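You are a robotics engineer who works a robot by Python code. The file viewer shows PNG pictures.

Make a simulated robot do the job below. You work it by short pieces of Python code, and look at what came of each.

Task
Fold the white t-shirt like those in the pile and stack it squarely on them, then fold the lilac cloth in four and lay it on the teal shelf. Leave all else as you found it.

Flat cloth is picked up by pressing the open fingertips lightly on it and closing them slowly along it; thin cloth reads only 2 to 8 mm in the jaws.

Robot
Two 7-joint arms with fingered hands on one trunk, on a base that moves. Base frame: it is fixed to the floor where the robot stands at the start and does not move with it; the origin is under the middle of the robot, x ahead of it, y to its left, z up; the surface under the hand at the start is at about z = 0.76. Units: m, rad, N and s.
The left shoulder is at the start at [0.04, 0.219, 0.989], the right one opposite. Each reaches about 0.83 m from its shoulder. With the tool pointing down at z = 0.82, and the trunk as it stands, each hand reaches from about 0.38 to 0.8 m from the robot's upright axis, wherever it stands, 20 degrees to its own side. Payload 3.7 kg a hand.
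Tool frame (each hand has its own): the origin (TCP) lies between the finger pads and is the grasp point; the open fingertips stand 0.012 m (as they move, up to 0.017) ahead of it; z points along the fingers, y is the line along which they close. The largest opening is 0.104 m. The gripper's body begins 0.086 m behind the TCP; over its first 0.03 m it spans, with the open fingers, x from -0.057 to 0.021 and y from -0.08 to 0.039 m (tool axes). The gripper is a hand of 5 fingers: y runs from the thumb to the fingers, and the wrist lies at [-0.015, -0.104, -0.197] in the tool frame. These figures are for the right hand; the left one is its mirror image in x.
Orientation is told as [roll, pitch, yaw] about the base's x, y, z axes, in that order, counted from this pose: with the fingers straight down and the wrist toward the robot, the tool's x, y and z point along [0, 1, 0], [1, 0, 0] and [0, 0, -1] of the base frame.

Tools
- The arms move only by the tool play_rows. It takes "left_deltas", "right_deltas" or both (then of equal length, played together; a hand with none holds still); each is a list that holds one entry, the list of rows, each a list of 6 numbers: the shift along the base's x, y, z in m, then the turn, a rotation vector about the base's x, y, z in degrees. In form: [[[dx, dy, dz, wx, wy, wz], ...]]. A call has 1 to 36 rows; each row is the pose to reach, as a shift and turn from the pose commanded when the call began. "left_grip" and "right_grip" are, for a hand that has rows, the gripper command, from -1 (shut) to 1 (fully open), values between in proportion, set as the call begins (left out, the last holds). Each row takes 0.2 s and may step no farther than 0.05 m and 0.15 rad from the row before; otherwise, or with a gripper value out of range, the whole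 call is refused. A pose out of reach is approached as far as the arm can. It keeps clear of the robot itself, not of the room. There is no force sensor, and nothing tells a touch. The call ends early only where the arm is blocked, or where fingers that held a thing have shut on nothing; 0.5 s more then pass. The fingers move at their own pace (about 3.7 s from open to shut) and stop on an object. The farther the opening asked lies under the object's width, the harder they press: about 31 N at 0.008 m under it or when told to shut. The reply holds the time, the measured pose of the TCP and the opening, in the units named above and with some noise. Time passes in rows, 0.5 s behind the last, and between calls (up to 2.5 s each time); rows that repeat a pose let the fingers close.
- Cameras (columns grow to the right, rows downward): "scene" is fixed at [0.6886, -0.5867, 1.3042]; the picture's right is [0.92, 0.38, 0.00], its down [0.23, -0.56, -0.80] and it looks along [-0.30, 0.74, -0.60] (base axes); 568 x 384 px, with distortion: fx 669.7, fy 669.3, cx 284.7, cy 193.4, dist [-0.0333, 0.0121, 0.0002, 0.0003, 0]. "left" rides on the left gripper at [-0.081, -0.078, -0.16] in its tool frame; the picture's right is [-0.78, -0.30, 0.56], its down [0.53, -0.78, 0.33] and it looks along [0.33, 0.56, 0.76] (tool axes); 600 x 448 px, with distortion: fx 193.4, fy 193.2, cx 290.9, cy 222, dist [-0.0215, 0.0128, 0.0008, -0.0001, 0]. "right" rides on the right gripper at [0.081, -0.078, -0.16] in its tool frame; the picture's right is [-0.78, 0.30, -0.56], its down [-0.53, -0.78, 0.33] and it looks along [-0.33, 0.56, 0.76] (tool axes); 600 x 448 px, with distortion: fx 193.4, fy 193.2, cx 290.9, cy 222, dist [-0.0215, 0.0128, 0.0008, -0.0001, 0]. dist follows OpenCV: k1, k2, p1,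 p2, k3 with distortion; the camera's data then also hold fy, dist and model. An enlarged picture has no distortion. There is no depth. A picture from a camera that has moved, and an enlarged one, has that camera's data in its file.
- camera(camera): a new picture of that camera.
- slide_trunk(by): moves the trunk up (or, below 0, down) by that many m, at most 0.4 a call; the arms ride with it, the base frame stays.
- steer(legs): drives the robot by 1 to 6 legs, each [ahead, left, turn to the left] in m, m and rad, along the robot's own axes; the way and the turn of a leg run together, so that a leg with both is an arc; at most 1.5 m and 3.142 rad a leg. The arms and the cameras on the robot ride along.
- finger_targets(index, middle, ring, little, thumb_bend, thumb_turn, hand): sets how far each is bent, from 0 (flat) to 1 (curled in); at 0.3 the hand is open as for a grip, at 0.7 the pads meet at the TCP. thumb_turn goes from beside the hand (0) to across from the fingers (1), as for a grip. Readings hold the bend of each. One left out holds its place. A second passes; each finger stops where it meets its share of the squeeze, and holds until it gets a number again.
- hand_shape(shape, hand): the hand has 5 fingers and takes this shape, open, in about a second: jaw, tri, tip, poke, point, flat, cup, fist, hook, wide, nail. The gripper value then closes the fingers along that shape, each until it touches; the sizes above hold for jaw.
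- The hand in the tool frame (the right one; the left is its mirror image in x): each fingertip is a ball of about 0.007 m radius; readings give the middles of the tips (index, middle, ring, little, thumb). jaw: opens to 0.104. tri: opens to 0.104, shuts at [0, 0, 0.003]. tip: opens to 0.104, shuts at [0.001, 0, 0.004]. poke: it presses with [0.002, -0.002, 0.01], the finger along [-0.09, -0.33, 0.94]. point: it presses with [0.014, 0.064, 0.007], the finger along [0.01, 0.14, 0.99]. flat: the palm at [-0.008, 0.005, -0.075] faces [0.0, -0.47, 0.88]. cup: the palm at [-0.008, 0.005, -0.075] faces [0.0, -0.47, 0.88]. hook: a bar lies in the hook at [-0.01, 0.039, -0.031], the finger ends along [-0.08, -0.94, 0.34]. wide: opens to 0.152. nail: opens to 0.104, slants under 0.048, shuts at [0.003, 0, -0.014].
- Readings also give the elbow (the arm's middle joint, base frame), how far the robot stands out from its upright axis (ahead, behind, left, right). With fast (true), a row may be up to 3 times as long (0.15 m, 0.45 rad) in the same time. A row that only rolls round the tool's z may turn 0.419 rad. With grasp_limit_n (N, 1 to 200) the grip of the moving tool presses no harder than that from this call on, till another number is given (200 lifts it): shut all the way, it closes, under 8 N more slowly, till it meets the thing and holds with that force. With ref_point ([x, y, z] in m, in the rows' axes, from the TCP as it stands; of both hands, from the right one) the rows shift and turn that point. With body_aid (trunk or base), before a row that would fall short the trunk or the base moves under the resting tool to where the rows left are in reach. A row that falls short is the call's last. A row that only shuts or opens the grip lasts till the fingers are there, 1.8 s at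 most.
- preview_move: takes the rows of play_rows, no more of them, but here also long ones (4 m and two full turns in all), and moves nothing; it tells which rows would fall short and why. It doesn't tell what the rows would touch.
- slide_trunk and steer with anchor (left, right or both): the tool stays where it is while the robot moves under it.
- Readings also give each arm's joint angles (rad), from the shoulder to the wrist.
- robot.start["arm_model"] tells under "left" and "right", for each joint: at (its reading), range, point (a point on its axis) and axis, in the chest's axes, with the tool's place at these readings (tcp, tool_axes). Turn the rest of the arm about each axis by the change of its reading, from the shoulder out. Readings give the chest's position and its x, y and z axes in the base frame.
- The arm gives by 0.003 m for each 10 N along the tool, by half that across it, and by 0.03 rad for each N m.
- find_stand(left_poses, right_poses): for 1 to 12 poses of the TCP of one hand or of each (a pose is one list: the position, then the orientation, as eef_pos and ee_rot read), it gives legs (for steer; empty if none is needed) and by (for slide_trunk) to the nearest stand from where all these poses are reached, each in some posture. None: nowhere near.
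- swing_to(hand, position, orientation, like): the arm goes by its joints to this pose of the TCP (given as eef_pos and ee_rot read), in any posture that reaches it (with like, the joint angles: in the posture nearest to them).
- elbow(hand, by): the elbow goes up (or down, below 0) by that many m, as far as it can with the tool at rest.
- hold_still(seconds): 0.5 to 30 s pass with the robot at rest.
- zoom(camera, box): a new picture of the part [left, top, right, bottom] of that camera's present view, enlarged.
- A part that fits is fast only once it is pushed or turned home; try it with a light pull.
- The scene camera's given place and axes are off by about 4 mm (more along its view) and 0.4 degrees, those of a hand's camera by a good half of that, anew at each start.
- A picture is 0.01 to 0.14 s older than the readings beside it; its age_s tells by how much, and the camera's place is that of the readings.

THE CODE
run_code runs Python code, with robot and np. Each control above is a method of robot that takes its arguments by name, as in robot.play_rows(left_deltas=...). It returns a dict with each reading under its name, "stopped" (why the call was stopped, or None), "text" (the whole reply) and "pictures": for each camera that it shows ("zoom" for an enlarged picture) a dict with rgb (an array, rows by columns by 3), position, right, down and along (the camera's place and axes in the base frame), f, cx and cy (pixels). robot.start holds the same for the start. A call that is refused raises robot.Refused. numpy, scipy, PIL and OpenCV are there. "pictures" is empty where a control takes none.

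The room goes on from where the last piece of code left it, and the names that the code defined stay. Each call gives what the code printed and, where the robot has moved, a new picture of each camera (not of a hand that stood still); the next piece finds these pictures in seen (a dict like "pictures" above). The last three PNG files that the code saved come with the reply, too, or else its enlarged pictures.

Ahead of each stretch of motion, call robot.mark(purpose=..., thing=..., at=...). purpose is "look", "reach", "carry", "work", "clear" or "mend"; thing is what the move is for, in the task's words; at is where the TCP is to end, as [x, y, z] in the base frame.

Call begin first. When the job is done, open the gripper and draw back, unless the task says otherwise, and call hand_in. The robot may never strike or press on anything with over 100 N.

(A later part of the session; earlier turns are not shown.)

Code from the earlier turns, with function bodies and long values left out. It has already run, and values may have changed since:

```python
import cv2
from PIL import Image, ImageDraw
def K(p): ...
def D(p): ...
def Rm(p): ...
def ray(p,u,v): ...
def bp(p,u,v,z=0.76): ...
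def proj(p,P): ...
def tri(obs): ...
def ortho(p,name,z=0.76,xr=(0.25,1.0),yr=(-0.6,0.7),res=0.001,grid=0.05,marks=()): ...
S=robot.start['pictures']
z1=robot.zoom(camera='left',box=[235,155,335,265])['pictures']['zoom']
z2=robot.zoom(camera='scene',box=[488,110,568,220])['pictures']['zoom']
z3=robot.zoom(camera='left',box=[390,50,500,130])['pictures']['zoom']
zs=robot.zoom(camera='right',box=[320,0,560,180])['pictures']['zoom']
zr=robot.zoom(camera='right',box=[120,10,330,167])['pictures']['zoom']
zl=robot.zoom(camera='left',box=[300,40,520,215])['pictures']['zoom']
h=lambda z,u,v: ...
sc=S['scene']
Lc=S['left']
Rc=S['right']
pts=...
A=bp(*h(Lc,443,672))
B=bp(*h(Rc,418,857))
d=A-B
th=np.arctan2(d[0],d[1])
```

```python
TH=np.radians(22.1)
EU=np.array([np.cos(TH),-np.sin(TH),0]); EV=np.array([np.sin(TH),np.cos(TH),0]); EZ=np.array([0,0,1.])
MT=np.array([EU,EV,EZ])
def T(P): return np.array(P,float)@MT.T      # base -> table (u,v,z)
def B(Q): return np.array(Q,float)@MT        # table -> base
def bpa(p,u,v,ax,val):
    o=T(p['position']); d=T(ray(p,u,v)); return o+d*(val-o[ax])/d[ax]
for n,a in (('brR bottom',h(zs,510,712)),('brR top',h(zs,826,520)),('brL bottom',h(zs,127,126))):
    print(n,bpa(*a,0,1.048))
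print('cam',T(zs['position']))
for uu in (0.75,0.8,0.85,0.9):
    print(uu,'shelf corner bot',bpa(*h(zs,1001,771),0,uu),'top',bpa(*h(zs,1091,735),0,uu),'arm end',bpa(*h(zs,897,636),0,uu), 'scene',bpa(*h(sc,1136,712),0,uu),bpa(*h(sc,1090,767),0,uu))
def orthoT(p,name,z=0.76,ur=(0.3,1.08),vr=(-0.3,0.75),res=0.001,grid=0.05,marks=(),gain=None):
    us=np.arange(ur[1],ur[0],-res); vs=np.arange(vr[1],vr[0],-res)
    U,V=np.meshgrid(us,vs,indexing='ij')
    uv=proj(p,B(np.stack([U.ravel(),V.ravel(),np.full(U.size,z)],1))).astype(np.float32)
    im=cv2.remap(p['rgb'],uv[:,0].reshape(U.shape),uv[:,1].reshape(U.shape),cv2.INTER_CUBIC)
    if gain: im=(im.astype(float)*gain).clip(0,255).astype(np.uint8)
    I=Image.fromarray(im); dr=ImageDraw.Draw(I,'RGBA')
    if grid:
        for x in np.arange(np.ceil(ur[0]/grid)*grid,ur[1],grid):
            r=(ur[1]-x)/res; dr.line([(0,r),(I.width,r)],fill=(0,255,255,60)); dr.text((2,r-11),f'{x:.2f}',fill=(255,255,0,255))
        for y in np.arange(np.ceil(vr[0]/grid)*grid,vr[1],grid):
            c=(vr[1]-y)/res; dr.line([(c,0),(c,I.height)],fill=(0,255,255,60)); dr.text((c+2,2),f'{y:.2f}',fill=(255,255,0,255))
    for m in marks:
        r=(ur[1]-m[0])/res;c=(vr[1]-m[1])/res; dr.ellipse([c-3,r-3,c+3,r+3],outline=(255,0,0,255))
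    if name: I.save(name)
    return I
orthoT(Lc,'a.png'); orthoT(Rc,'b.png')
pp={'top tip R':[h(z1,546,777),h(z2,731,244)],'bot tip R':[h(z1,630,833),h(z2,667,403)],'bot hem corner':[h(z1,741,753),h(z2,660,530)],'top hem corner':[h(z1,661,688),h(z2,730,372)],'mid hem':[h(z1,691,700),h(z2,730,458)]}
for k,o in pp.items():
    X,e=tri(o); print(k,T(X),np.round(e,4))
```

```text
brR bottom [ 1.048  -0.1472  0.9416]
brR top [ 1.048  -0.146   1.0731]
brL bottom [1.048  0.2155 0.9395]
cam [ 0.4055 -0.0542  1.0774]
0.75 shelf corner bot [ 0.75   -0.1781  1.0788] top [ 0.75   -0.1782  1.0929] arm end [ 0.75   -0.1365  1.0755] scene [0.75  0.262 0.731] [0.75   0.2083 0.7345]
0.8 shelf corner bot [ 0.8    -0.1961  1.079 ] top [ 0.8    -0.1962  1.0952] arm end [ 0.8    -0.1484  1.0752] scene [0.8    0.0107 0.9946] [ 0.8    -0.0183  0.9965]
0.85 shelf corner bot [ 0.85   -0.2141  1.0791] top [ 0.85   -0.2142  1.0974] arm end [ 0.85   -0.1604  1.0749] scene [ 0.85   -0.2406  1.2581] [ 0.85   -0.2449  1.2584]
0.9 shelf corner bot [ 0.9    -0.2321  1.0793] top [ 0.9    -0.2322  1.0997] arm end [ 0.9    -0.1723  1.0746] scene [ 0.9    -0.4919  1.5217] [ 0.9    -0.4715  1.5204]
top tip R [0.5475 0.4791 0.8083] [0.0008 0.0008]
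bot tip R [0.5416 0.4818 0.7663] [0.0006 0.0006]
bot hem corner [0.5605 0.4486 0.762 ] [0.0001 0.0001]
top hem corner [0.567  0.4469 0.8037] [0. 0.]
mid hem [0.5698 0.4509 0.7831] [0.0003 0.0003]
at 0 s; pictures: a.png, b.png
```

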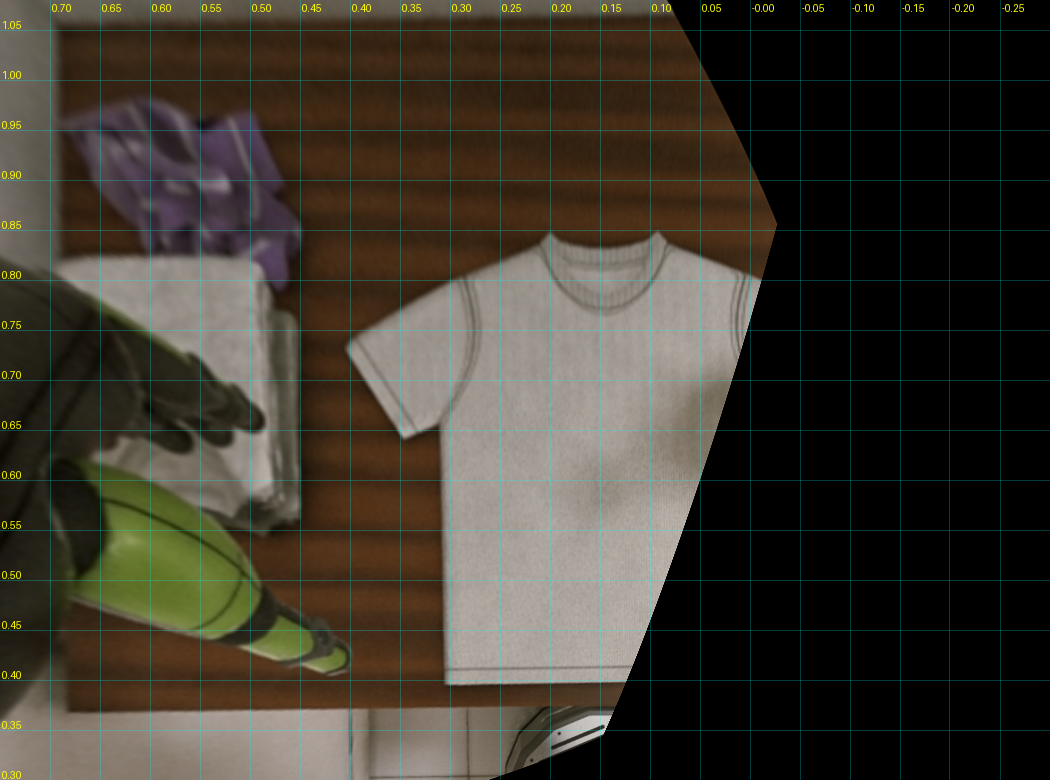

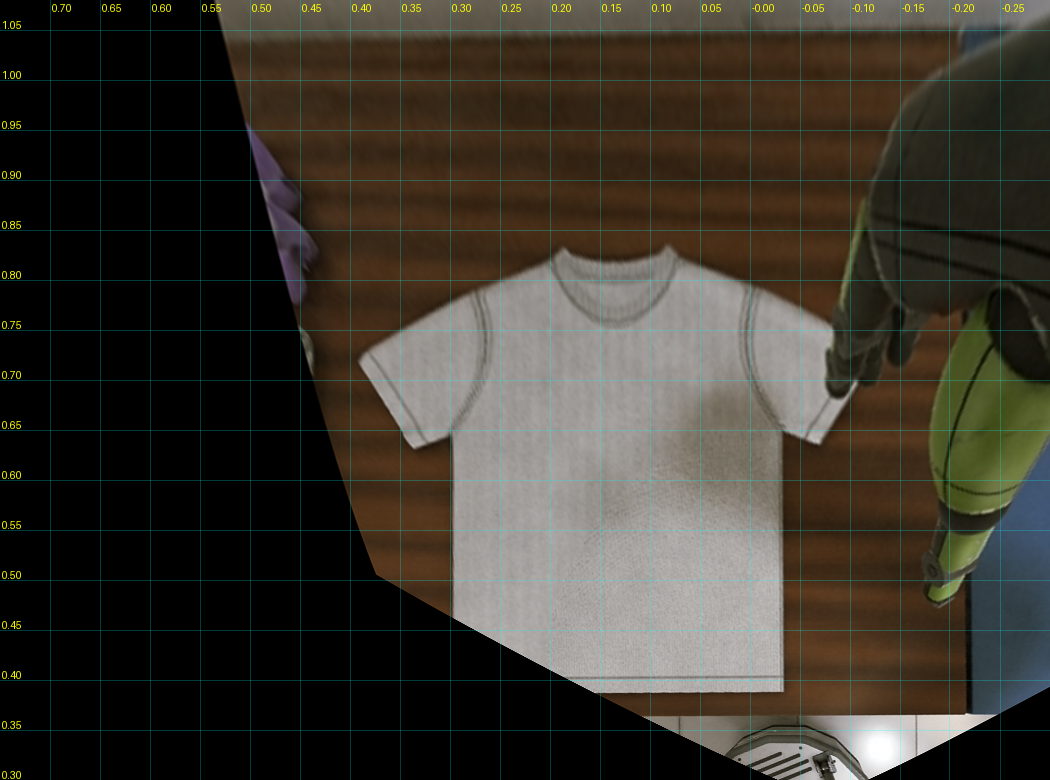

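```python
zb1=robot.zoom(camera='right',box=[0,280,220,448])['pictures']['zoom']
zb2=robot.zoom(camera='left',box=[420,330,600,448])['pictures']['zoom']
zb3=robot.zoom(camera='scene',box=[0,150,280,384])['pictures']['zoom']
for z in (0.1,0.2,0.3):
    print(z,[bp(*h(Rc,*q),z=z)[:2] for q in ((0,620),(95,618),(170,655),(215,715),(205,810),(165,890))],[bp(*h(Lc,*q),z=z)[:2] for q in ((918,890),(920,810),(975,765),(1080,780))])
```

```text
0.1 [array([0.2176, 0.1202]), array([0.2462, 0.0408]), array([ 0.2285, -0.0739]), array([ 0.1726, -0.1847]), array([ 0.0671, -0.2557]), array([-0.0114, -0.2724])] [array([0.1395, 0.2231]), array([0.2227, 0.1555]), array([0.2621, 0.0441]), array([ 0.2306, -0.0604])]
0.2 [array([0.2317, 0.0872]), array([0.2574, 0.0158]), array([ 0.2415, -0.0871]), array([ 0.1913, -0.1865]), array([ 0.0966, -0.2502]), array([ 0.0261, -0.2653])] [array([0.1757, 0.2062]), array([0.2506, 0.1452]), array([0.2861, 0.0448]), array([ 0.2577, -0.0494])]
0.3 [array([0.2458, 0.0541]), array([ 0.2685, -0.0091]), array([ 0.2545, -0.1003]), array([ 0.21  , -0.1884]), array([ 0.1261, -0.2448]), array([ 0.0636, -0.2582])] [array([0.2118, 0.1892]), array([0.2785, 0.1349]), array([0.3102, 0.0455]), array([ 0.2849, -0.0384])]
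at 0 s; pictures: 011_zoom.png, 012_zoom.png, 013_zoom.png
```

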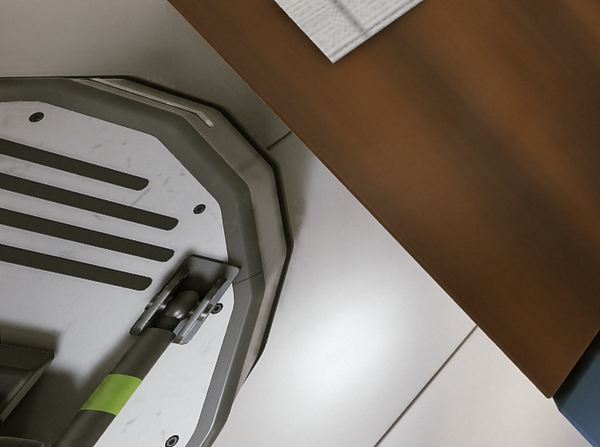

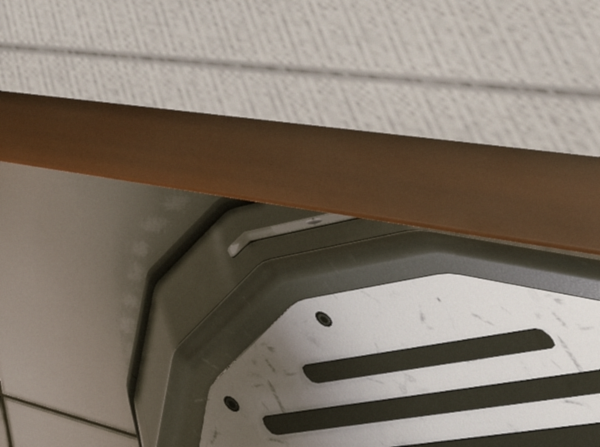

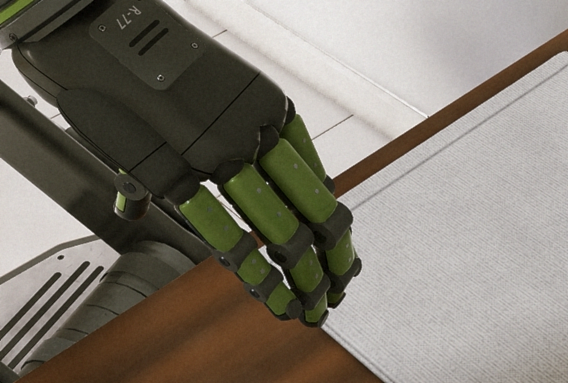

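```python
from scipy.spatial.transform import Rotation as Rot
from scipy.optimize import least_squares
AM=robot.start['arm_model']
R0=np.array([[0,1,0],[1,0,0],[0,0,-1.]]).T
print(np.array(AM['left']['tool_axes']))
def rpy2R(r): return Rot.from_euler('xyz',r).as_matrix()@R0
def R2rpy(R): return Rot.from_matrix(R@R0.T).as_euler('xyz')
def rod(a,t):
    k=np.array([[0,-a[2],a[1]],[a[2],0,-a[0]],[-a[1],a[0],0]]); return np.eye(3)+np.sin(t)*k+(1-np.cos(t))*k@k
MOD={s:dict(at=np.array(m['at']),rng=np.array(m['range']),pt=np.array(m['point']),ax=np.array(m['axis'])/np.linalg.norm(m['axis'],axis=1)[:,None],tcp=np.array(m['tcp']),R=Rot.from_matrix(np.array(m['tool_axes']).T).as_matrix()) for s,m in AM.items()}
def fk(s,q):
    m=MOD[s]; R=np.eye(3); t=np.zeros(3); P=[];A=[]
    for i in range(7):
        P.append(R@m['pt'][i]+t); A.append(R@m['ax'][i])
        r=rod(m['ax'][i],q[i]-m['at'][i]); t=R@(m['pt'][i]-r@m['pt'][i])+t; R=R@r
    return R@m['tcp']+t,R@m['R'],np.array(P),np.array(A)
def ik(s,p,R,q0,it=60,mid=0.02):
    m=MOD[s]; q=np.array(q0,float); lo=m['rng'][:,0]+0.03; hi=m['rng'][:,1]-0.03
    for k in range(it):
        x,Rr,P,A=fk(s,q); e=np.r_[p-x,0.3*Rot.from_matrix(R@Rr.T).as_rotvec()]
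        J=np.r_[np.cross(A,x-P).T,0.3*A.T]
        Ji=J.T@np.linalg.inv(J@J.T+1e-4*np.eye(6))
        n=(q-(lo+hi)/2)/((hi-lo)/2); g=-n**5*(0.3 if k<it-10 else 0)
        dq=Ji@e+(np.eye(7)-Ji@J)@g; dq*=min(1,0.3/np.abs(dq).max()) if np.abs(dq).max()>0 else 1
        q=np.clip(q+dq,lo,hi)
    x,Rr,P,A=fk(s,q); err=np.linalg.norm(np.r_[p-x,0.3*Rot.from_matrix(R@Rr.T).as_rotvec()])
    return q,err,np.min(np.minimum(q-m['rng'][:,0],m['rng'][:,1]-q)),P
Rz=lambda d:Rot.from_euler('z',d,degrees=True).as_matrix()
def RT(yaw,tu=0,tv=0):
    # tool rotation in BASE axes. yaw rel. to table; tu: fingertips lean to +u ; tv: fingertips lean to +v (deg)
    Rt=Rot.from_rotvec(np.radians([tv,-tu,0])).as_matrix()@Rz(yaw)@R0
    return MT.T@Rt
def test_stand(ur,vr,hd,dz,pl,pr,verbose=False):
    c=B([ur,vr,0.988+dz]); Rc_=MT.T@Rz(hd); out=[]
    for s,ps in (('left',pl),('right',pr)):
        q=MOD[s]['at'].copy(); worst=9;we=0
        for Q,R in ps:
            q,err,mg,P=ik(s,Rc_.T@(B(Q)-c),Rc_.T@R,q,it=30)
            worst=min(worst,mg); we=max(we,err)
            if verbose: print(s,np.round(Q,2),np.round(q,2),round(err,3),'elbow',np.round(T(Rc_@P[3]+c),2))
        out+= [round(we,3),round(worst,2)]
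    return out
def plan1(yl,yr):
    pl=[([0.41,-0.005,0.775],RT(yl)),([0.40,-0.06,1.0],RT(yl)),([0.40,-0.11,1.2],RT(yl)),([0.40,0.06,1.02],RT(yl)),([0.40,0.24,0.83],RT(yl)),([0.40,0.15,0.78],RT(yl))]
    pr=[([0.77,-0.035,0.775],RT(yr)),([0.75,-0.08,1.0],RT(yr,30)),([0.755,-0.11,1.2],RT(yr,30)),([0.76,0.06,1.02],RT(yr,30)),([0.76,0.24,0.85],RT(yr,15)),([0.76,0.13,0.78],RT(yr))]
    return pl,pr
for hd in (10,22,35):
  for vr in (0.0,0.08):
    for dz in (0,0.12):
        print(hd,vr,dz,[test_stand(0.06,vr,hd,dz,*plan1(yl,yr)) for yl,yr in ((-90,75),(-60,60))])
```

```text
[[-0.0089  1.      0.0004]
 [ 1.      0.0089  0.0034]
 [ 0.0034  0.0004 -1.    ]]
10 0.0 0 [[np.float64(0.0), np.float64(0.16), np.float64(0.413), np.float64(0.03)], [np.float64(0.0), np.float64(0.27), np.float64(0.405), np.float64(0.03)]]
10 0.0 0.12 [[np.float64(0.0), np.float64(0.34), np.float64(0.451), np.float64(0.03)], [np.float64(0.0), np.float64(0.36), np.float64(0.447), np.float64(0.03)]]
10 0.08 0 [[np.float64(0.117), np.float64(0.03), np.float64(0.325), np.float64(0.03)], [np.float64(0.028), np.float64(0.03), np.float64(0.312), np.float64(0.03)]]
10 0.08 0.12 [[np.float64(0.0), np.float64(0.11), np.float64(0.37), np.float64(0.03)], [np.float64(0.0), np.float64(0.17), np.float64(0.361), np.float64(0.03)]]
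22 0.0 0 [[np.float64(0.088), np.float64(0.03), np.float64(0.286), np.float64(0.03)], [np.float64(0.0), np.float64(0.07), np.float64(0.274), np.float64(0.03)]]
22 0.0 0.12 [[np.float64(0.0), np.float64(0.13), np.float64(0.334), np.float64(0.03)], [np.float64(0.0), np.float64(0.22), np.float64(0.326), np.float64(0.03)]]
22 0.08 0 [[np.float64(0.752), np.float64(0.03), np.float64(0.181), np.float64(0.03)], [np.float64(0.143), np.float64(0.03), np.float64(0.163), np.float64(0.03)]]
22 0.08 0.12 [[np.float64(0.073), np.float64(0.03), np.float64(0.256), np.float64(0.03)], [np.float64(0.02), np.float64(0.03), np.float64(0.229), np.float64(0.03)]]
35 0.0 0 [[np.float64(0.179), np.float64(0.03), np.float64(0.113), np.float64(0.03)], [np.float64(0.097), np.float64(0.03), np.float64(0.097), np.float64(0.03)]]
35 0.0 0.12 [[np.float64(0.061), np.float64(0.03), np.float64(0.205), np.float64(0.03)], [np.float64(0.0), np.float64(0.04), np.float64(0.176), np.float64(0.03)]]
35 0.08 0 [[np.float64(0.213), np.float64(0.03), np.float64(0.033), np.float64(0.03)], [np.float64(0.236), np.float64(0.03), np.float64(0.0), np.float64(0.03)]]
35 0.08 0.12 [[np.float64(0.171), np.float64(0.03), np.float64(0.135), np.float64(0.03)], [np.float64(0.111), np.float64(0.03), np.float64(0.134), np.float64(0.03)]]
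at 0 s; pictures: none, as the robot has not moved
```

```python
print(test_stand(0.06,0.0,22,0.0,*plan1(-90,75),verbose=True))
for s in ('left','right'):
    x,R,P,A=fk(s,MOD[s]['at']); print(s,np.linalg.norm(P[3]-P[1]),np.linalg.norm(P[5]-P[3]),R.T@(P[5]-x), R.T@A[6])
pl,pr=plan1(-90,75)
f=lambda ps:[list(map(float,np.r_[B(Q),R2rpy(R)])) for Q,R in ps]
r=robot.find_stand(left_poses=f(pl),right_poses=f(pr)); print(r['text'])
r=robot.find_stand(right_poses=f(pr)); print(r['text'])
```

```text
left [ 0.41 -0.    0.78] [ 1.3   0.13 -1.33  1.72  1.59 -1.22 -0.44] 0.0 elbow [0.29 0.35 0.91]
left [ 0.4  -0.06  1.  ] [ 1.83 -0.08 -1.16  1.44  2.   -1.36 -0.31] 0.0 elbow [0.31 0.29 1.08]
left [ 0.4  -0.11  1.2 ] [ 2.42 -0.37 -0.91  0.29  2.16 -1.81 -0.63] 0.088 elbow [0.23 0.17 1.22]
left [0.4  0.06 1.02] [ 1.79  0.2  -1.09  1.54  2.1  -1.51 -0.43] 0.0 elbow [0.28 0.38 1.07]
left [0.4  0.24 0.83] [ 1.39  0.71 -1.2   1.75  1.99 -1.45 -0.92] 0.0 elbow [0.17 0.49 0.95]
left [0.4  0.15 0.78] [ 1.3   0.54 -1.27  1.83  1.81 -1.29 -0.73] 0.0 elbow [0.21 0.46 0.92]
right [ 0.77 -0.04  0.78] [-1.12  2.54  0.74  0.84  2.83 -0.93 -1.18] 0.117 elbow [ 0.47 -0.25  1.09]
right [ 0.75 -0.08  1.  ] [-0.78  2.2   0.93  1.39  2.13 -0.78 -0.83] 0.0 elbow [ 0.41 -0.36  1.12]
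right [ 0.76 -0.11  1.2 ] [-0.81  2.54  1.41  0.51  2.07 -1.44 -1.08] 0.016 elbow [ 0.42 -0.27  1.18]
right [0.76 0.06 1.02] [-0.97  2.54  1.14  1.17  2.   -0.8  -0.6 ] 0.003 elbow [ 0.45 -0.26  1.14]
right [0.76 0.24 0.85] [-1.12  2.54  1.07  0.94  2.14 -0.63 -0.45] 0.286 elbow [ 0.47 -0.25  1.1 ]
right [0.76 0.13 0.78] [-1.12  2.54  0.91  0.83  2.66 -0.81 -0.88] 0.233 elbow [ 0.47 -0.25  1.1 ]
[np.float64(0.088), np.float64(0.03), np.float64(0.286), np.float64(0.03)]
left 0.3178508140621949 0.2935347338902161 [ 0.0149 -0.1044 -0.1973] [-0.     -0.6018 -0.7986]
right 0.3177849115360891 0.29345992912150715 [-0.015  -0.1045 -0.1973] [-0.      0.6018  0.7986]
legs: [[0.15, 0.0, 0.0]]
by: 0.1
legs: [[0.225, 0.0, 0.0]]
by: 0.1
at 0 s; pictures: scene
```

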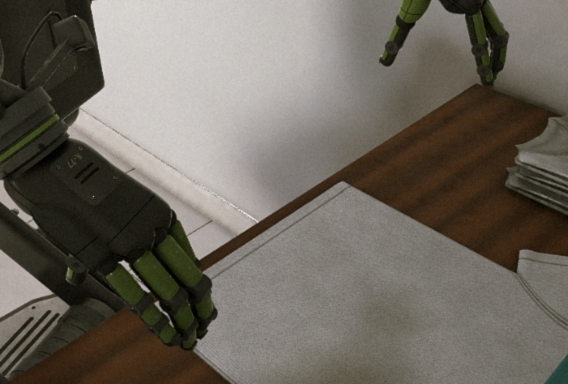

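```python
qL=MOD['left']['at']; xL,RL,PL,AL=fk('left',qL)
import itertools
for sg in itertools.product((1,-1),repeat=4):
    q=qL*np.array([1,1,sg[0],1,sg[1],sg[2],sg[3]]); x,R,P,A=fk('right',q)
    if np.linalg.norm(x*[1,-1,1]-xL)<0.02: print(sg,x,R)
```

```text
(1, 1, 1, 1) [ 0.5804 -0.1325 -0.0304] [[ 0.009   1.      0.0035]
 [ 1.     -0.009  -0.0019]
 [-0.0019  0.0035 -1.    ]]
at 0 s; pictures: none, as the robot has not moved
```

```python
def test_stand(ur,vr,hd,dz,pl,pr,verbose=False):
    c=B([ur,vr,0.988+dz]); Rc_=MT.T@Rz(hd); out=[]
    for s,ps in (('left',pl),('right',pr)):
        q=qL.copy(); worst=9;we=0
        for Q,R in ps:
            q,err,mg,P=ik(s,Rc_.T@(B(Q)-c),Rc_.T@R,q,it=30)
            worst=min(worst,mg); we=max(we,err)
            if verbose: print(s,np.round(Q,2),np.round(q,2),round(err,3),'elbow',np.round(T(Rc_@P[3]+c),2),'wrist',np.round(T(Rc_@P[5]+c),2))
        out+= [float(round(we,3)),float(round(worst,2))]
    return out
for hd in (10,22,35):
  for vr in (-0.05,0.02,0.09):
    for dz in (0.05,0.15):
        print(hd,vr,dz,[test_stand(0.07,vr,hd,dz,*plan1(yl,yr)) for yl,yr in ((-90,75),(-60,60))])
```

```text
10 -0.05 0.05 [[0.0, 0.4, 1.24, 0.03], [0.0, 0.29, 0.092, 0.03]]
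10 -0.05 0.15 [[0.0, 0.47, 1.297, 0.03], [0.0, 0.27, 0.102, 0.03]]
10 0.02 0.05 [[0.0, 0.22, 1.246, 0.03], [0.0, 0.25, 0.02, 0.03]]
10 0.02 0.15 [[0.0, 0.32, 1.312, 0.03], [0.0, 0.31, 0.032, 0.03]]
10 0.09 0.05 [[0.028, 0.03, 0.011, 0.03], [0.0, 0.08, 0.0, 0.43]]
10 0.09 0.15 [[0.0, 0.12, 0.031, 0.03], [0.0, 0.17, 0.004, 0.16]]
22 -0.05 0.05 [[0.0, 0.2, 0.025, 0.03], [0.0, 0.3, 0.003, 0.13]]
22 -0.05 0.15 [[0.0, 0.3, 0.038, 0.03], [0.0, 0.38, 0.022, 0.18]]
22 0.02 0.05 [[0.017, 0.03, 0.0, 0.47], [0.0, 0.12, 0.0, 0.57]]
22 0.02 0.15 [[0.0, 0.12, 0.002, 0.1], [0.0, 0.2, 0.0, 0.54]]
22 0.09 0.05 [[0.142, 0.03, 0.0, 0.4], [0.074, 0.03, 0.0, 0.51]]
22 0.09 0.15 [[0.063, 0.03, 0.0, 0.54], [0.019, 0.03, 0.0, 0.67]]
35 -0.05 0.05 [[0.036, 0.03, 0.0, 0.42], [0.0, 0.11, 0.0, 0.49]]
35 -0.05 0.15 [[0.0, 0.08, 0.0, 0.57], [0.0, 0.19, 0.0, 0.63]]
35 0.02 0.05 [[0.131, 0.03, 0.0, 0.35], [0.051, 0.03, 0.0, 0.42]]
35 0.02 0.15 [[0.061, 0.03, 0.0, 0.51], [0.006, 0.03, 0.0, 0.62]]
35 0.09 0.05 [[0.219, 0.03, 0.0, 0.26], [0.155, 0.03, 0.0, 0.34]]
35 0.09 0.15 [[0.159, 0.03, 0.0, 0.45], [0.106, 0.03, 0.0, 0.68]]
at 0 s; pictures: none, as the robot has not moved
```

```python
for n,q,z in (('far left top',(238,245),0.815),('far right top',(645,60),0.815),('shoulder R top',(660,650),0.812),('far right bottom',(735,150),0.772)):
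    print(n,T(bp(*h(z1,*q),z=z)))
print('tipL',T(bp(*h(z2,965,55),z=0.8083)))
c=B([0.07,0.03,1.108]); Rc_=MT.T@Rz(22.1)
q0=MOD['right']['at']
for Q,R in (([0.70,-0.04,0.90],RT(70)),([0.74,-0.04,0.86],RT(70))):
    q1,err,mg,P=ik('right',Rc_.T@(B(Q)-c),Rc_.T@R,qL,it=80); print(q1,err,mg)
    for t in np.linspace(0,1,9):
        x,Rr,P,A=fk('right',q0+(q1-q0)*t); print(round(t,2),T(Rc_@x+c),'wrist',T(Rc_@P[5]+c),'elb',T(Rc_@P[3]+c))
```

```text
far left top [0.752  0.6214 0.815 ]
far right top [0.756  0.4502 0.815 ]
shoulder R top [0.5737 0.4419 0.812 ]
far right bottom [0.7495 0.4454 0.772 ]
tipL [0.546  0.58   0.8083]
[ 1.1587  0.9631 -0.9704  1.41    1.604  -1.2087 -0.5126] 1.3167748862764147e-16 0.7984141214920948
0.0 [ 0.574  -0.0686  1.0392] wrist [ 0.4842 -0.1216  1.2371] elb [ 0.3353 -0.3673  1.297 ]
0.12 [ 0.6086 -0.1312  1.0512] wrist [ 0.5082 -0.1859  1.2434] elb [ 0.3154 -0.4066  1.26  ]
0.25 [ 0.6303 -0.1819  1.0419] wrist [ 0.5282 -0.2425  1.2315] elb [ 0.306  -0.4334  1.2142]
0.38 [ 0.6454 -0.2116  1.0156] wrist [ 0.5488 -0.2826  1.2044] elb [ 0.3086 -0.4464  1.1648]
0.5 [ 0.6584 -0.2154  0.9802] wrist [ 0.5731 -0.3     1.1689] elb [ 0.3233 -0.4452  1.1175]
0.62 [ 0.671  -0.1941  0.945 ] wrist [ 0.6013 -0.2921  1.1336] elb [ 0.3486 -0.4303  1.0778]
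0.75 [ 0.6827 -0.1525  0.9174] wrist [ 0.6312 -0.26    1.1067] elb [ 0.3813 -0.4031  1.0501]
0.88 [ 0.6925 -0.0984  0.9019] wrist [ 0.6584 -0.2083  1.0938] elb [ 0.4173 -0.366   1.0376]
1.0 [ 0.7  -0.04  0.9 ] wrist [ 0.6784 -0.1433  1.0972] elb [ 0.452  -0.3216  1.0417]
[ 1.116   0.8312 -0.9129  1.1548  1.5644 -1.2058 -0.6881] 4.971224047257281e-16 0.8013487651414515
0.0 [ 0.574  -0.0686  1.0392] wrist [ 0.4842 -0.1216  1.2371] elb [ 0.3353 -0.3673  1.297 ]
0.12 [ 0.6189 -0.1365  1.0556] wrist [ 0.5152 -0.1925  1.2457] elb [ 0.3169 -0.4086  1.2554]
0.25 [ 0.6483 -0.1958  1.0456] wrist [ 0.5408 -0.2572  1.2319] elb [ 0.3093 -0.4355  1.2045]
0.38 [ 0.6692 -0.2329  1.0131] wrist [ 0.5664 -0.3041  1.1986] elb [ 0.3143 -0.4465  1.1503]
0.5 [ 0.6868 -0.2404  0.968 ] wrist [ 0.5954 -0.3248  1.154 ] elb [ 0.3317 -0.4411  1.0989]
0.62 [ 0.7032 -0.2177  0.922 ] wrist [ 0.6287 -0.3156  1.1088] elb [ 0.3595 -0.4202  1.0565]
0.75 [ 0.7182 -0.1703  0.8852] wrist [ 0.6634 -0.2781  1.0734] elb [ 0.3942 -0.3856  1.0276]
0.88 [ 0.7306 -0.1078  0.8637] wrist [ 0.695  -0.218   1.0551] elb [ 0.4311 -0.34    1.0155]
1.0 [ 0.74 -0.04  0.86] wrist [ 0.7184 -0.1433  1.0572] elb [ 0.465  -0.2868  1.0213]
at 0 s; pictures: none, as the robot has not moved
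```

```python
LOG=[]
CMD={}
def upd(r,sync=()):
    global last
    last=r; LOG.append({k:v for k,v in r.items() if k not in('pictures','text')})
    for s in sync: CMD[s]=(np.array(r[s+'_eef_pos'],float),rpy2R(r[s+'_ee_rot']))
    return r
def ang(R):
    Rt=MT@R; z=Rt[:,2]; y=Rt[:,1]
    return f"yaw {np.degrees(np.arctan2(y[1],y[0])):.0f} z {np.round(z,2)}"
def show(r=None):
    r=r or last
    print('t',r.get('clock'),'stopped',r.get('stopped'),'robot',r.get('robot x, y, heading'),'chest',r.get('chest position'))
    for s in ('left','right'):
        if s+'_eef_pos' in r:
            print(' ',s,T(r[s+'_eef_pos']),'cmd',T(CMD[s][0]) if s in CMD else None,ang(rpy2R(r[s+'_ee_rot'])),'open',r[s+'_opening'],'q',r[s+'_joint angles'],'elb',np.round(T(r[s+'_elbow']),2))
robot.mark(purpose='reach',thing='white t-shirt',at=list(map(float,B([0.70,-0.04,0.90]))))
upd(robot.slide_trunk(by=0.12),('left','right')); show()
upd(robot.steer(legs=[[0.07,0,0]]),('left','right')); show()
r=robot.swing_to(hand='right',position=list(map(float,B([0.70,-0.04,0.90]))),orientation=list(map(float,R2rpy(RT(70)))),like=[1.16,0.96,-0.97,1.41,1.6,-1.21,-0.51])
upd(r,('right',)); show(); print(r['text'])
```

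```text
t 2.0 stopped None robot [0.0043, 0.0004, -0.003] chest [0.0022, -0.001, 1.1078]
  left [0.4911 0.342  1.0743] cmd [0.4911 0.342  1.0743] yaw 23 z [-0.  0. -1.] open 0.1036 q [1.588, 0.483, -1.042, 1.508, 1.0, -1.714, 0.84] elb [0.17 0.45 1.12]
  right [ 0.5067 -0.0994  1.0353] cmd [ 0.5067 -0.0994  1.0353] yaw 23 z [-0.01 -0.   -1.  ] open 0.1036 q [-0.202, 2.21, 0.37, 2.159, 1.644, -0.878, 0.937] elb [ 0.27 -0.4   1.3 ]
t 3.7 stopped None robot [0.0694, 0.0013, 0.005] chest [0.0725, -0.0008, 1.1078]
  left [0.5554 0.3682 1.0741] cmd [0.5554 0.3682 1.0741] yaw 23 z [-0.  0. -1.] open 0.1036 q [1.588, 0.485, -1.042, 1.511, 1.002, -1.717, 0.841] elb [0.24 0.48 1.12]
  right [ 0.5718 -0.0725  1.0364] cmd [ 0.5718 -0.0725  1.0364] yaw 23 z [-0.01 -0.   -1.  ] open 0.1036 q [-0.201, 2.211, 0.372, 2.157, 1.648, -0.88, 0.935] elb [ 0.33 -0.37  1.3 ]
t 7.5 stopped None robot [0.0691, 0.0013, 0.005] chest [0.0722, -0.001, 1.1083]
  left [0.5547 0.3676 1.0745] cmd [0.5554 0.3682 1.0741] yaw 23 z [-0.  0. -1.] open 0.1036 q [1.588, 0.485, -1.042, 1.515, 1.002, -1.717, 0.843] elb [0.24 0.48 1.12]
  right [ 0.6999 -0.0395  0.9001] cmd [ 0.6999 -0.0395  0.9001] yaw 70 z [-0. -0. -1.] open 0.1036 q [1.143, 0.939, -0.925, 1.405, 1.569, -1.234, -0.497] elb [ 0.45 -0.32  1.04]
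clock: 7.5
left_eef_pos: [0.6522, 0.1319, 1.0745]
left_ee_rot: [0.003, 0.0, 0.009]
left_opening: 0.1036
left_shape: jaw
left_bend: [0.3, 0.3, 0.3, 0.3, 0.3, 0.97]
left_fingertips: [[-0.005, 0.0577, 0.0024], [0.0114, 0.0585, 0.0039], [0.0276, 0.0606, -0.0005], [0.043, 0.057, -0.019], [0.0004, -0.0593, 0.0017]]
left_joint angles: [1.588, 0.485, -1.042, 1.515, 1.002, -1.717, 0.843]
left_elbow: [0.398, 0.352, 1.1241]
right_eef_pos: [0.6336, -0.2999, 0.9001]
right_ee_rot: [0.002, 0.002, 0.831]
right_opening: 0.1036
right_shape: jaw
right_bend: [0.3, 0.3, 0.3, 0.3, 0.3, 0.97]
right_fingertips: [[0.0061, 0.0584, 0.0026], [-0.0111, 0.0584, 0.0044], [-0.0275, 0.0592, -0.0002], [-0.0431, 0.058, -0.0191], [-0.0004, -0.0586, 0.0022]]
right_joint angles: [1.143, 0.939, -0.925, 1.405, 1.569, -1.234, -0.497]
right_elbow: [0.297, -0.4661, 1.0371]
trunk travel left (down, up): [-0.345, 0.126]
robot x, y, heading: [0.0691, 0.0013, 0.005]
stands out: [0.66, 0.38, 0.43, 0.54]
chest position: [0.0722, -0.001, 1.1083]
chest axes: [[1.0, 0.0, -0.0025], [0.0, 1.0, 0.0009], [0.0025, -0.0009, 1.0]]
at 8 s; pictures: scene, right, left
```

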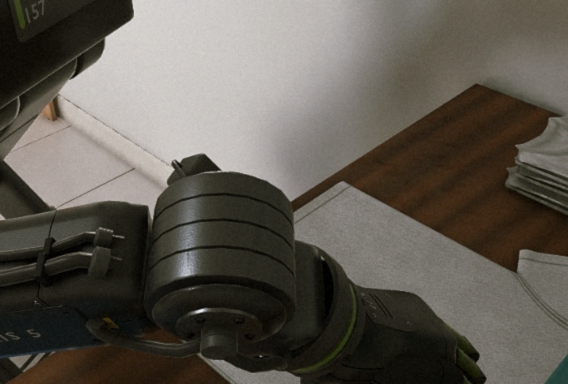

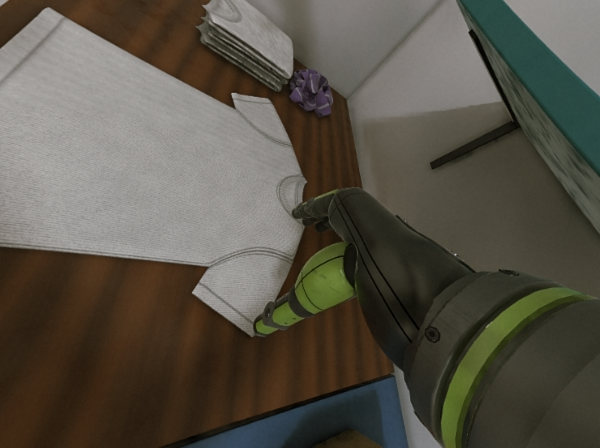

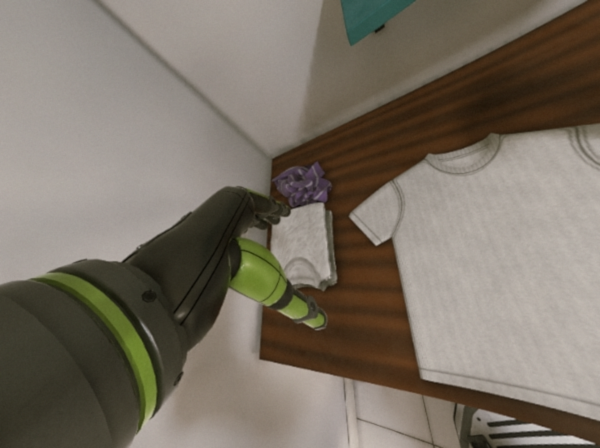

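```python
V1=dict(seen)
orthoT(V1['right'],'a.png',gain=1.3)
za=robot.zoom(camera='left',box=[240,150,360,300])['pictures']['zoom']
zb=robot.zoom(camera='right',box=[190,0,350,125])['pictures']['zoom']
def big(z,n,g=1.0,s=2):
    a=(z['rgb'].astype(float)*g).clip(0,255).astype(np.uint8)
    Image.fromarray(a).resize((a.shape[1]*s,a.shape[0]*s),Image.LANCZOS).save(n)
big(za,'b.png',1.2); big(zb,'c.png',1.5)
L1=V1['left'];R1=V1['right']
print('shelf left corner top/bot', bpa(L1,351,45,2,1.096),bpa(L1,351,45,2,1.079),bpa(L1,351,45,0,0.82))
print('shelf edge from right', [bpa(R1,*q,2,1.079) for q in ((457,0),(600,152))])
```

```text
shelf left corner top/bot [0.7865 0.2816 1.096 ] [0.8202 0.2838 1.079 ] [0.82   0.2838 1.0791]
shelf edge from right [array([0.7957, 0.2195, 1.079 ]), array([ 0.7455, -0.0208,  1.079 ])]
at 8 s; pictures: a.png, b.png, c.png
```

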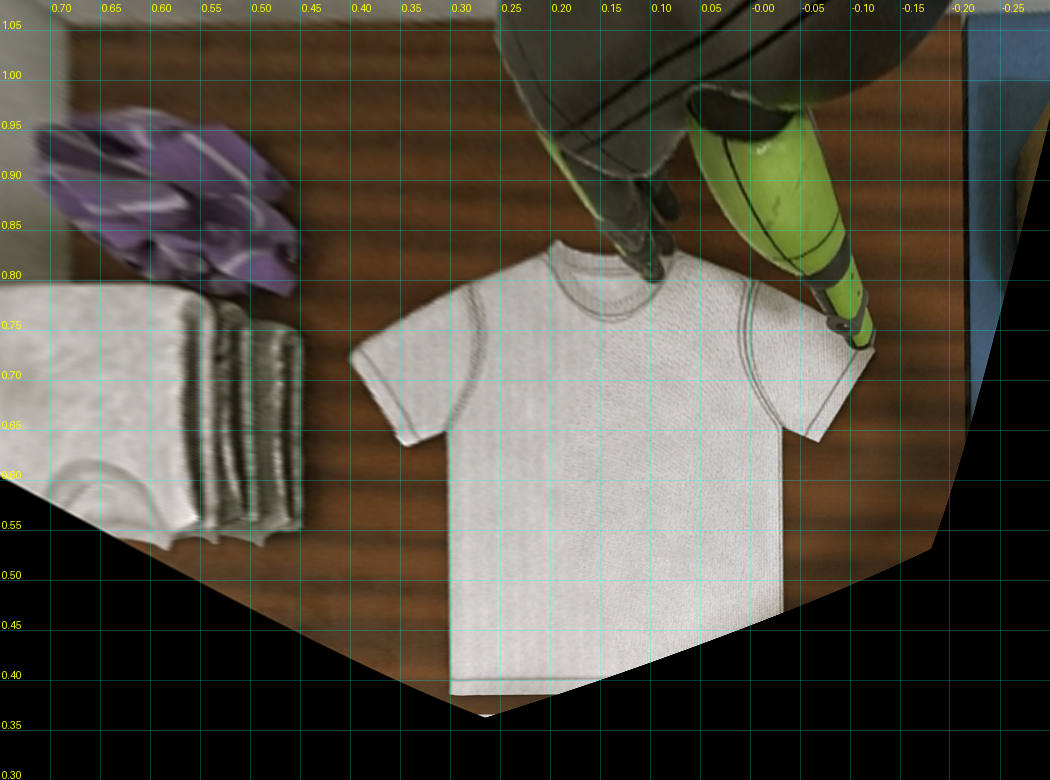

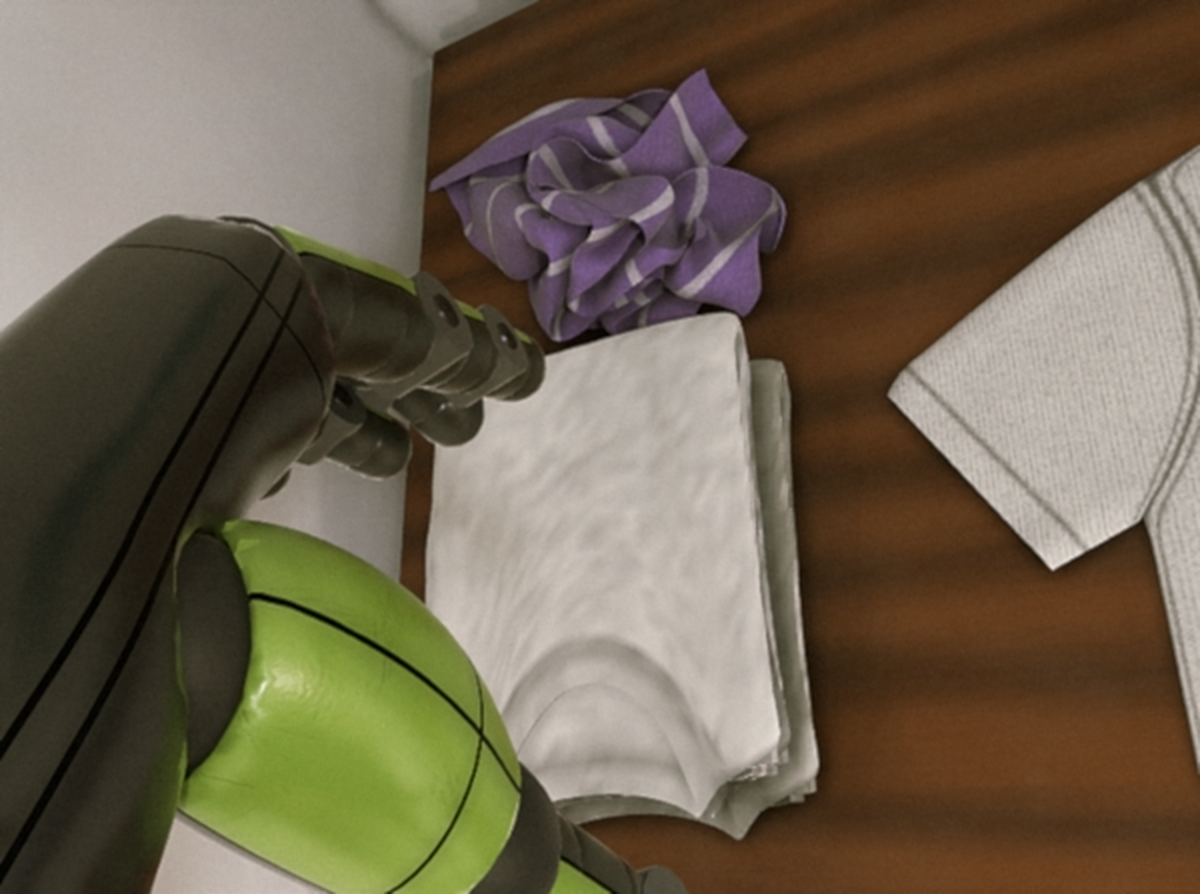

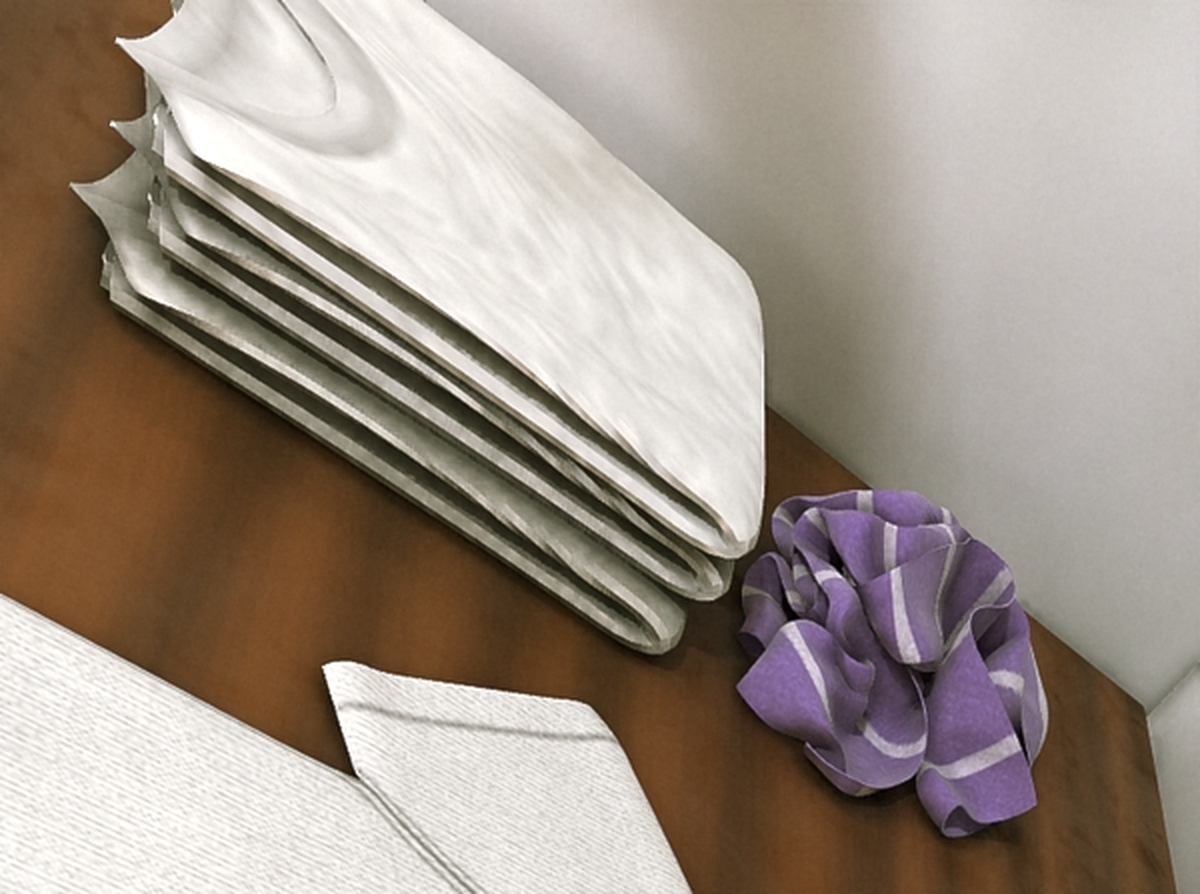

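```python
from scipy.spatial.transform import Slerp
from scipy.interpolate import PchipInterpolator
def G(o): return float(np.clip(-1+2*o/0.104,-1,1))
def plan(left=None,right=None,step=0.035,rstep=0.12,hold=0,ease=True,n=None):
    W={s:w for s,w in (('left',left),('right',right)) if w}
    m=max(len(w) for w in W.values())
    PP={};RR={}
    for s,w in W.items():
        w=list(w)+[w[-1]]*(m-len(w))
        P=[CMD[s][0]];R=[CMD[s][1]]
        for Q,Rq in w: P.append(B(Q)); R.append(R[-1] if Rq is None else Rq)
        PP[s]=np.array(P);RR[s]=Rot.from_matrix(np.array(R))
    seg=np.max([np.maximum(np.linalg.norm(np.diff(PP[s],axis=0),axis=1)/step,(RR[s][1:]*RR[s][:-1].inv()).magnitude()/rstep) for s in W],axis=0)
    seg=np.maximum(seg,1e-3); tk=np.r_[0,np.cumsum(seg)]
    N=n or max(1,int(np.ceil(tk[-1]))+(1 if ease and tk[-1]>2 else 0))
    for tr in range(30):
        x=np.arange(1,N+1)/N
        if ease and N>3:
            v=np.ones(N); v[0]=0.55; v[-1]=0.45; x=np.cumsum(v)/v.sum()
        t=np.minimum(x*tk[-1],tk[-1]); out={}; ok=True
        for s in W:
            p=PchipInterpolator(tk,PP[s])(t) if m>1 else PP[s][0]+np.outer(t/tk[-1],PP[s][1]-PP[s][0])
            r=Slerp(tk,RR[s])(t)
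            dp=np.linalg.norm(np.diff(np.r_[[PP[s][0]],p],axis=0),axis=1).max()
            ra=Rot.concatenate([RR[s][0],r]); dr=(ra[1:]*ra[:-1].inv()).magnitude().max()
            if dp>0.049 or dr>0.147: ok=False
            out[s]=[(p[i],r[i].as_matrix()) for i in range(N)]+[(p[-1],r[-1].as_matrix())]*hold
        if ok: return out
        N+=1
def rows(s,ps):
    p0,Rr=CMD[s]
    return [[list(map(float,np.r_[p-p0,np.degrees(Rot.from_matrix(R@Rr.T).as_rotvec())])) for p,R in ps]]
def prev(pl):
    kw={s+'_deltas':rows(s,ps[::max(1,int(np.ceil(len(ps)/35)))]+[ps[-1]]) for s,ps in pl.items()}
    t=robot.preview_move(**kw)['text']; print('PREVIEW',len(next(iter(pl.values()))),'rows:',t); return t
def play(pl,lg=None,rg=None,quiet=False,**kw):
    N=len(next(iter(pl.values())))
    for a in range(0,N,36):
        k=dict(kw)
        for s,ps in pl.items():
            k[s+'_deltas']=rows(s,ps[a:a+36]); g=lg if s=='left' else rg
            if g is not None: k[s+'_grip']=g
        r=robot.play_rows(**k); upd(r)
        if r['stopped']:
            upd(r,tuple(pl)); print('STOPPED',r['stopped']); show(); return r
        for s,ps in pl.items(): CMD[s]=ps[a:a+36][-1]
    if not quiet: show()
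    return r
def mark(p,th,Q): robot.mark(purpose=p,thing=th,at=list(map(float,B(Q))))
def cur(s): return T(CMD[s][0])
CMD['right']=(B([0.70,-0.04,0.90]),RT(70))
pl=plan(left=[([0.44,0.12,0.92],RT(-45)),([0.404,0.001,0.80],RT(-80))],right=[([0.735,-0.039,0.86],RT(67)),([0.765,-0.038,0.80],RT(65))],step=0.04,rstep=0.13)
prev(pl)
```

```text
PREVIEW 15 rows: every row is in reach
left fingertips at the last pose, as now bent (base frame): [[0.355, -0.206, 0.798], [0.371, -0.21, 0.797], [0.388, -0.215, 0.801], [0.403, -0.215, 0.82], [0.385, -0.093, 0.799]]
right fingertips at the last pose, as now bent (base frame): [[0.733, -0.279, 0.797], [0.745, -0.291, 0.796], [0.757, -0.303, 0.8], [0.766, -0.316, 0.819], [0.651, -0.363, 0.798]]
at 8 s; pictures: scene
```

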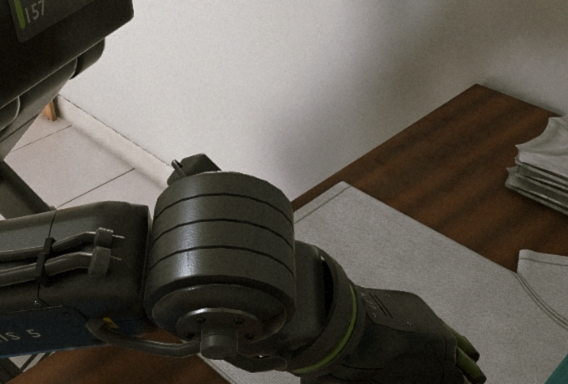

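```python
mark('reach','white t-shirt',[0.765,-0.038,0.80])
play(pl,lg=G(0.042),rg=G(0.042))
def tips(s,r=None):
    r=r or last; R=rpy2R(r[s+'_ee_rot']); return T(np.array(r[s+'_eef_pos'])+np.array(r[s+'_fingertips'])@R.T)
for s in ('left','right'): print(s,last[s+'_bend'],last[s+'_fingertips'],'\n',tips(s))
```

```text
t 11.7 stopped None robot [0.0691, 0.0013, 0.005] chest [0.0717, -0.002, 1.1069]
  left [0.4019 0.001  0.8011] cmd [0.404 0.001 0.8  ] yaw -80 z [-0.  0. -1.] open 0.042 q [1.051, 0.126, -1.393, 1.78, 1.223, -1.134, -0.239] elb [0.27 0.37 0.95]
  right [ 0.7645 -0.038   0.8004] cmd [ 0.765 -0.038  0.8  ] yaw 65 z [-0.  0. -1.] open 0.042 q [1.079, 0.73, -0.929, 0.965, 1.525, -1.089, -0.738] elb [ 0.47 -0.26  1.  ]
left [0.54, 0.54, 0.54, 0.53, 0.54, 1.0] [[-0.0058, 0.0279, 0.0036], [0.0107, 0.029, 0.0035], [0.0267, 0.029, -0.0004], [0.0421, 0.0315, -0.0128], [-0.0008, -0.0292, 0.0032]] 
 [[ 0.4011 -0.0275  0.7975]
 [ 0.4175 -0.0257  0.7975]
 [ 0.4333 -0.0229  0.8014]
 [ 0.4489 -0.0226  0.8138]
 [ 0.3959  0.0296  0.798 ]]
right [0.54, 0.54, 0.54, 0.54, 0.55, 1.0] [[0.0071, 0.0278, 0.0047], [-0.0121, 0.0284, 0.0033], [-0.0269, 0.0285, -0.0002], [-0.043, 0.0309, -0.0113], [0.0001, -0.0287, 0.0027]] 
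 [[ 0.7697 -0.0098  0.7957]
 [ 0.7874 -0.0173  0.7971]
 [ 0.8008 -0.0234  0.8005]
 [ 0.8165 -0.0281  0.8115]
 [ 0.7523 -0.064   0.7977]]
at 12 s; pictures: scene, right, left
```

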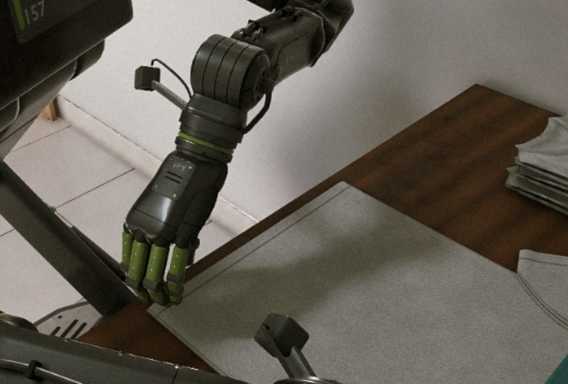

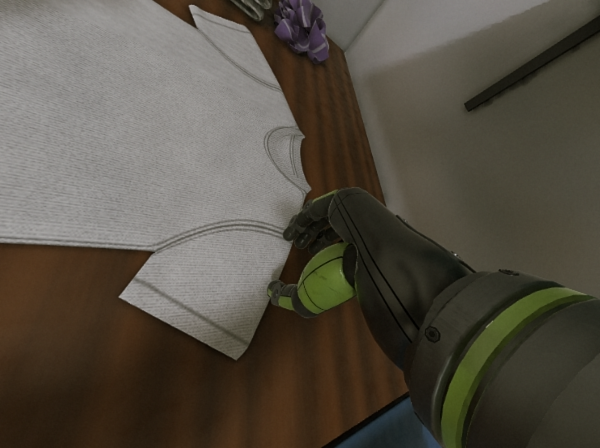

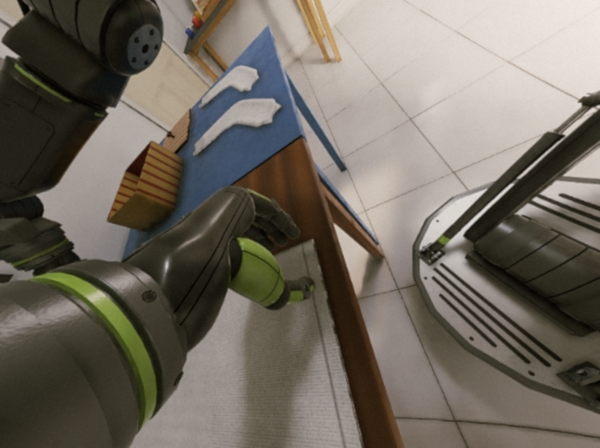

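```python
V2=dict(seen)
def subc(p,u,v,w=3):
    g=cv2.cvtColor(p['rgb'],cv2.COLOR_RGB2GRAY).astype(np.float32)
    c=cv2.cornerSubPix(g,np.array([[[u,v]]],np.float32),(w,w),(-1,-1),(3,40,0.01))[0,0]
    return (p,float(c[0]),float(c[1]))
for n,o in (('slvRbot',[subc(S['right'],274,220),subc(V1['right'],192,292),subc(V2['right'],118,297)]),('pitR',[subc(S['right'],268,203),subc(V1['right'],208,266),subc(V2['right'],153,251)]),('slvRtop',[subc(V1['right'],251,336),subc(V2['right'],236,360)]),('hemR',[subc(S['right'],126,301),subc(V2['scene'],147,310),subc(V2['left'],314,239)])):
    X,e=tri(o); print(n,T(X),np.round(e,4),[T(bp(*a,z=0.762))[:2] for a in o])
a=orthoT(V2['right'],None,ur=(0.6,0.9),vr=(-0.17,0.13),res=0.0005,marks=tips('right'),gain=1.4,z=0.761)
b=orthoT(V2['left'],None,ur=(0.3,0.6),vr=(-0.17,0.13),res=0.0005,marks=tips('left'),gain=1.4,z=0.761)
def side(*ims,name='a.png'):
    W=sum(i.width for i in ims);H=max(i.height for i in ims);I=Image.new('RGB',(W,H));x=0
    for i in ims: I.paste(i,(x,0));x+=i.width
    I.save(name)
side(a,b)
```

```text
slvRbot [ 0.6375 -0.0682  0.7587] [0.0011 0.0007 0.001 ] [array([ 0.6347, -0.069 ]), array([ 0.6378, -0.0683]), array([ 0.6375, -0.0673])]
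pitR [ 0.6549 -0.0314  0.7548] [0.0016 0.0012 0.0014] [array([ 0.6483, -0.0333]), array([ 0.6547, -0.0324]), array([ 0.6545, -0.0317])]
slvRtop [ 0.7302 -0.1249  0.7587] [0. 0.] [array([ 0.7287, -0.1245]), array([ 0.729 , -0.1241])]
hemR [ 0.393  -0.0308  0.7597] [0.005  0.0023 0.003 ] [array([ 0.3887, -0.0334]), array([ 0.3972, -0.0308]), array([ 0.395 , -0.0289])]
at 12 s; pictures: a.png
```

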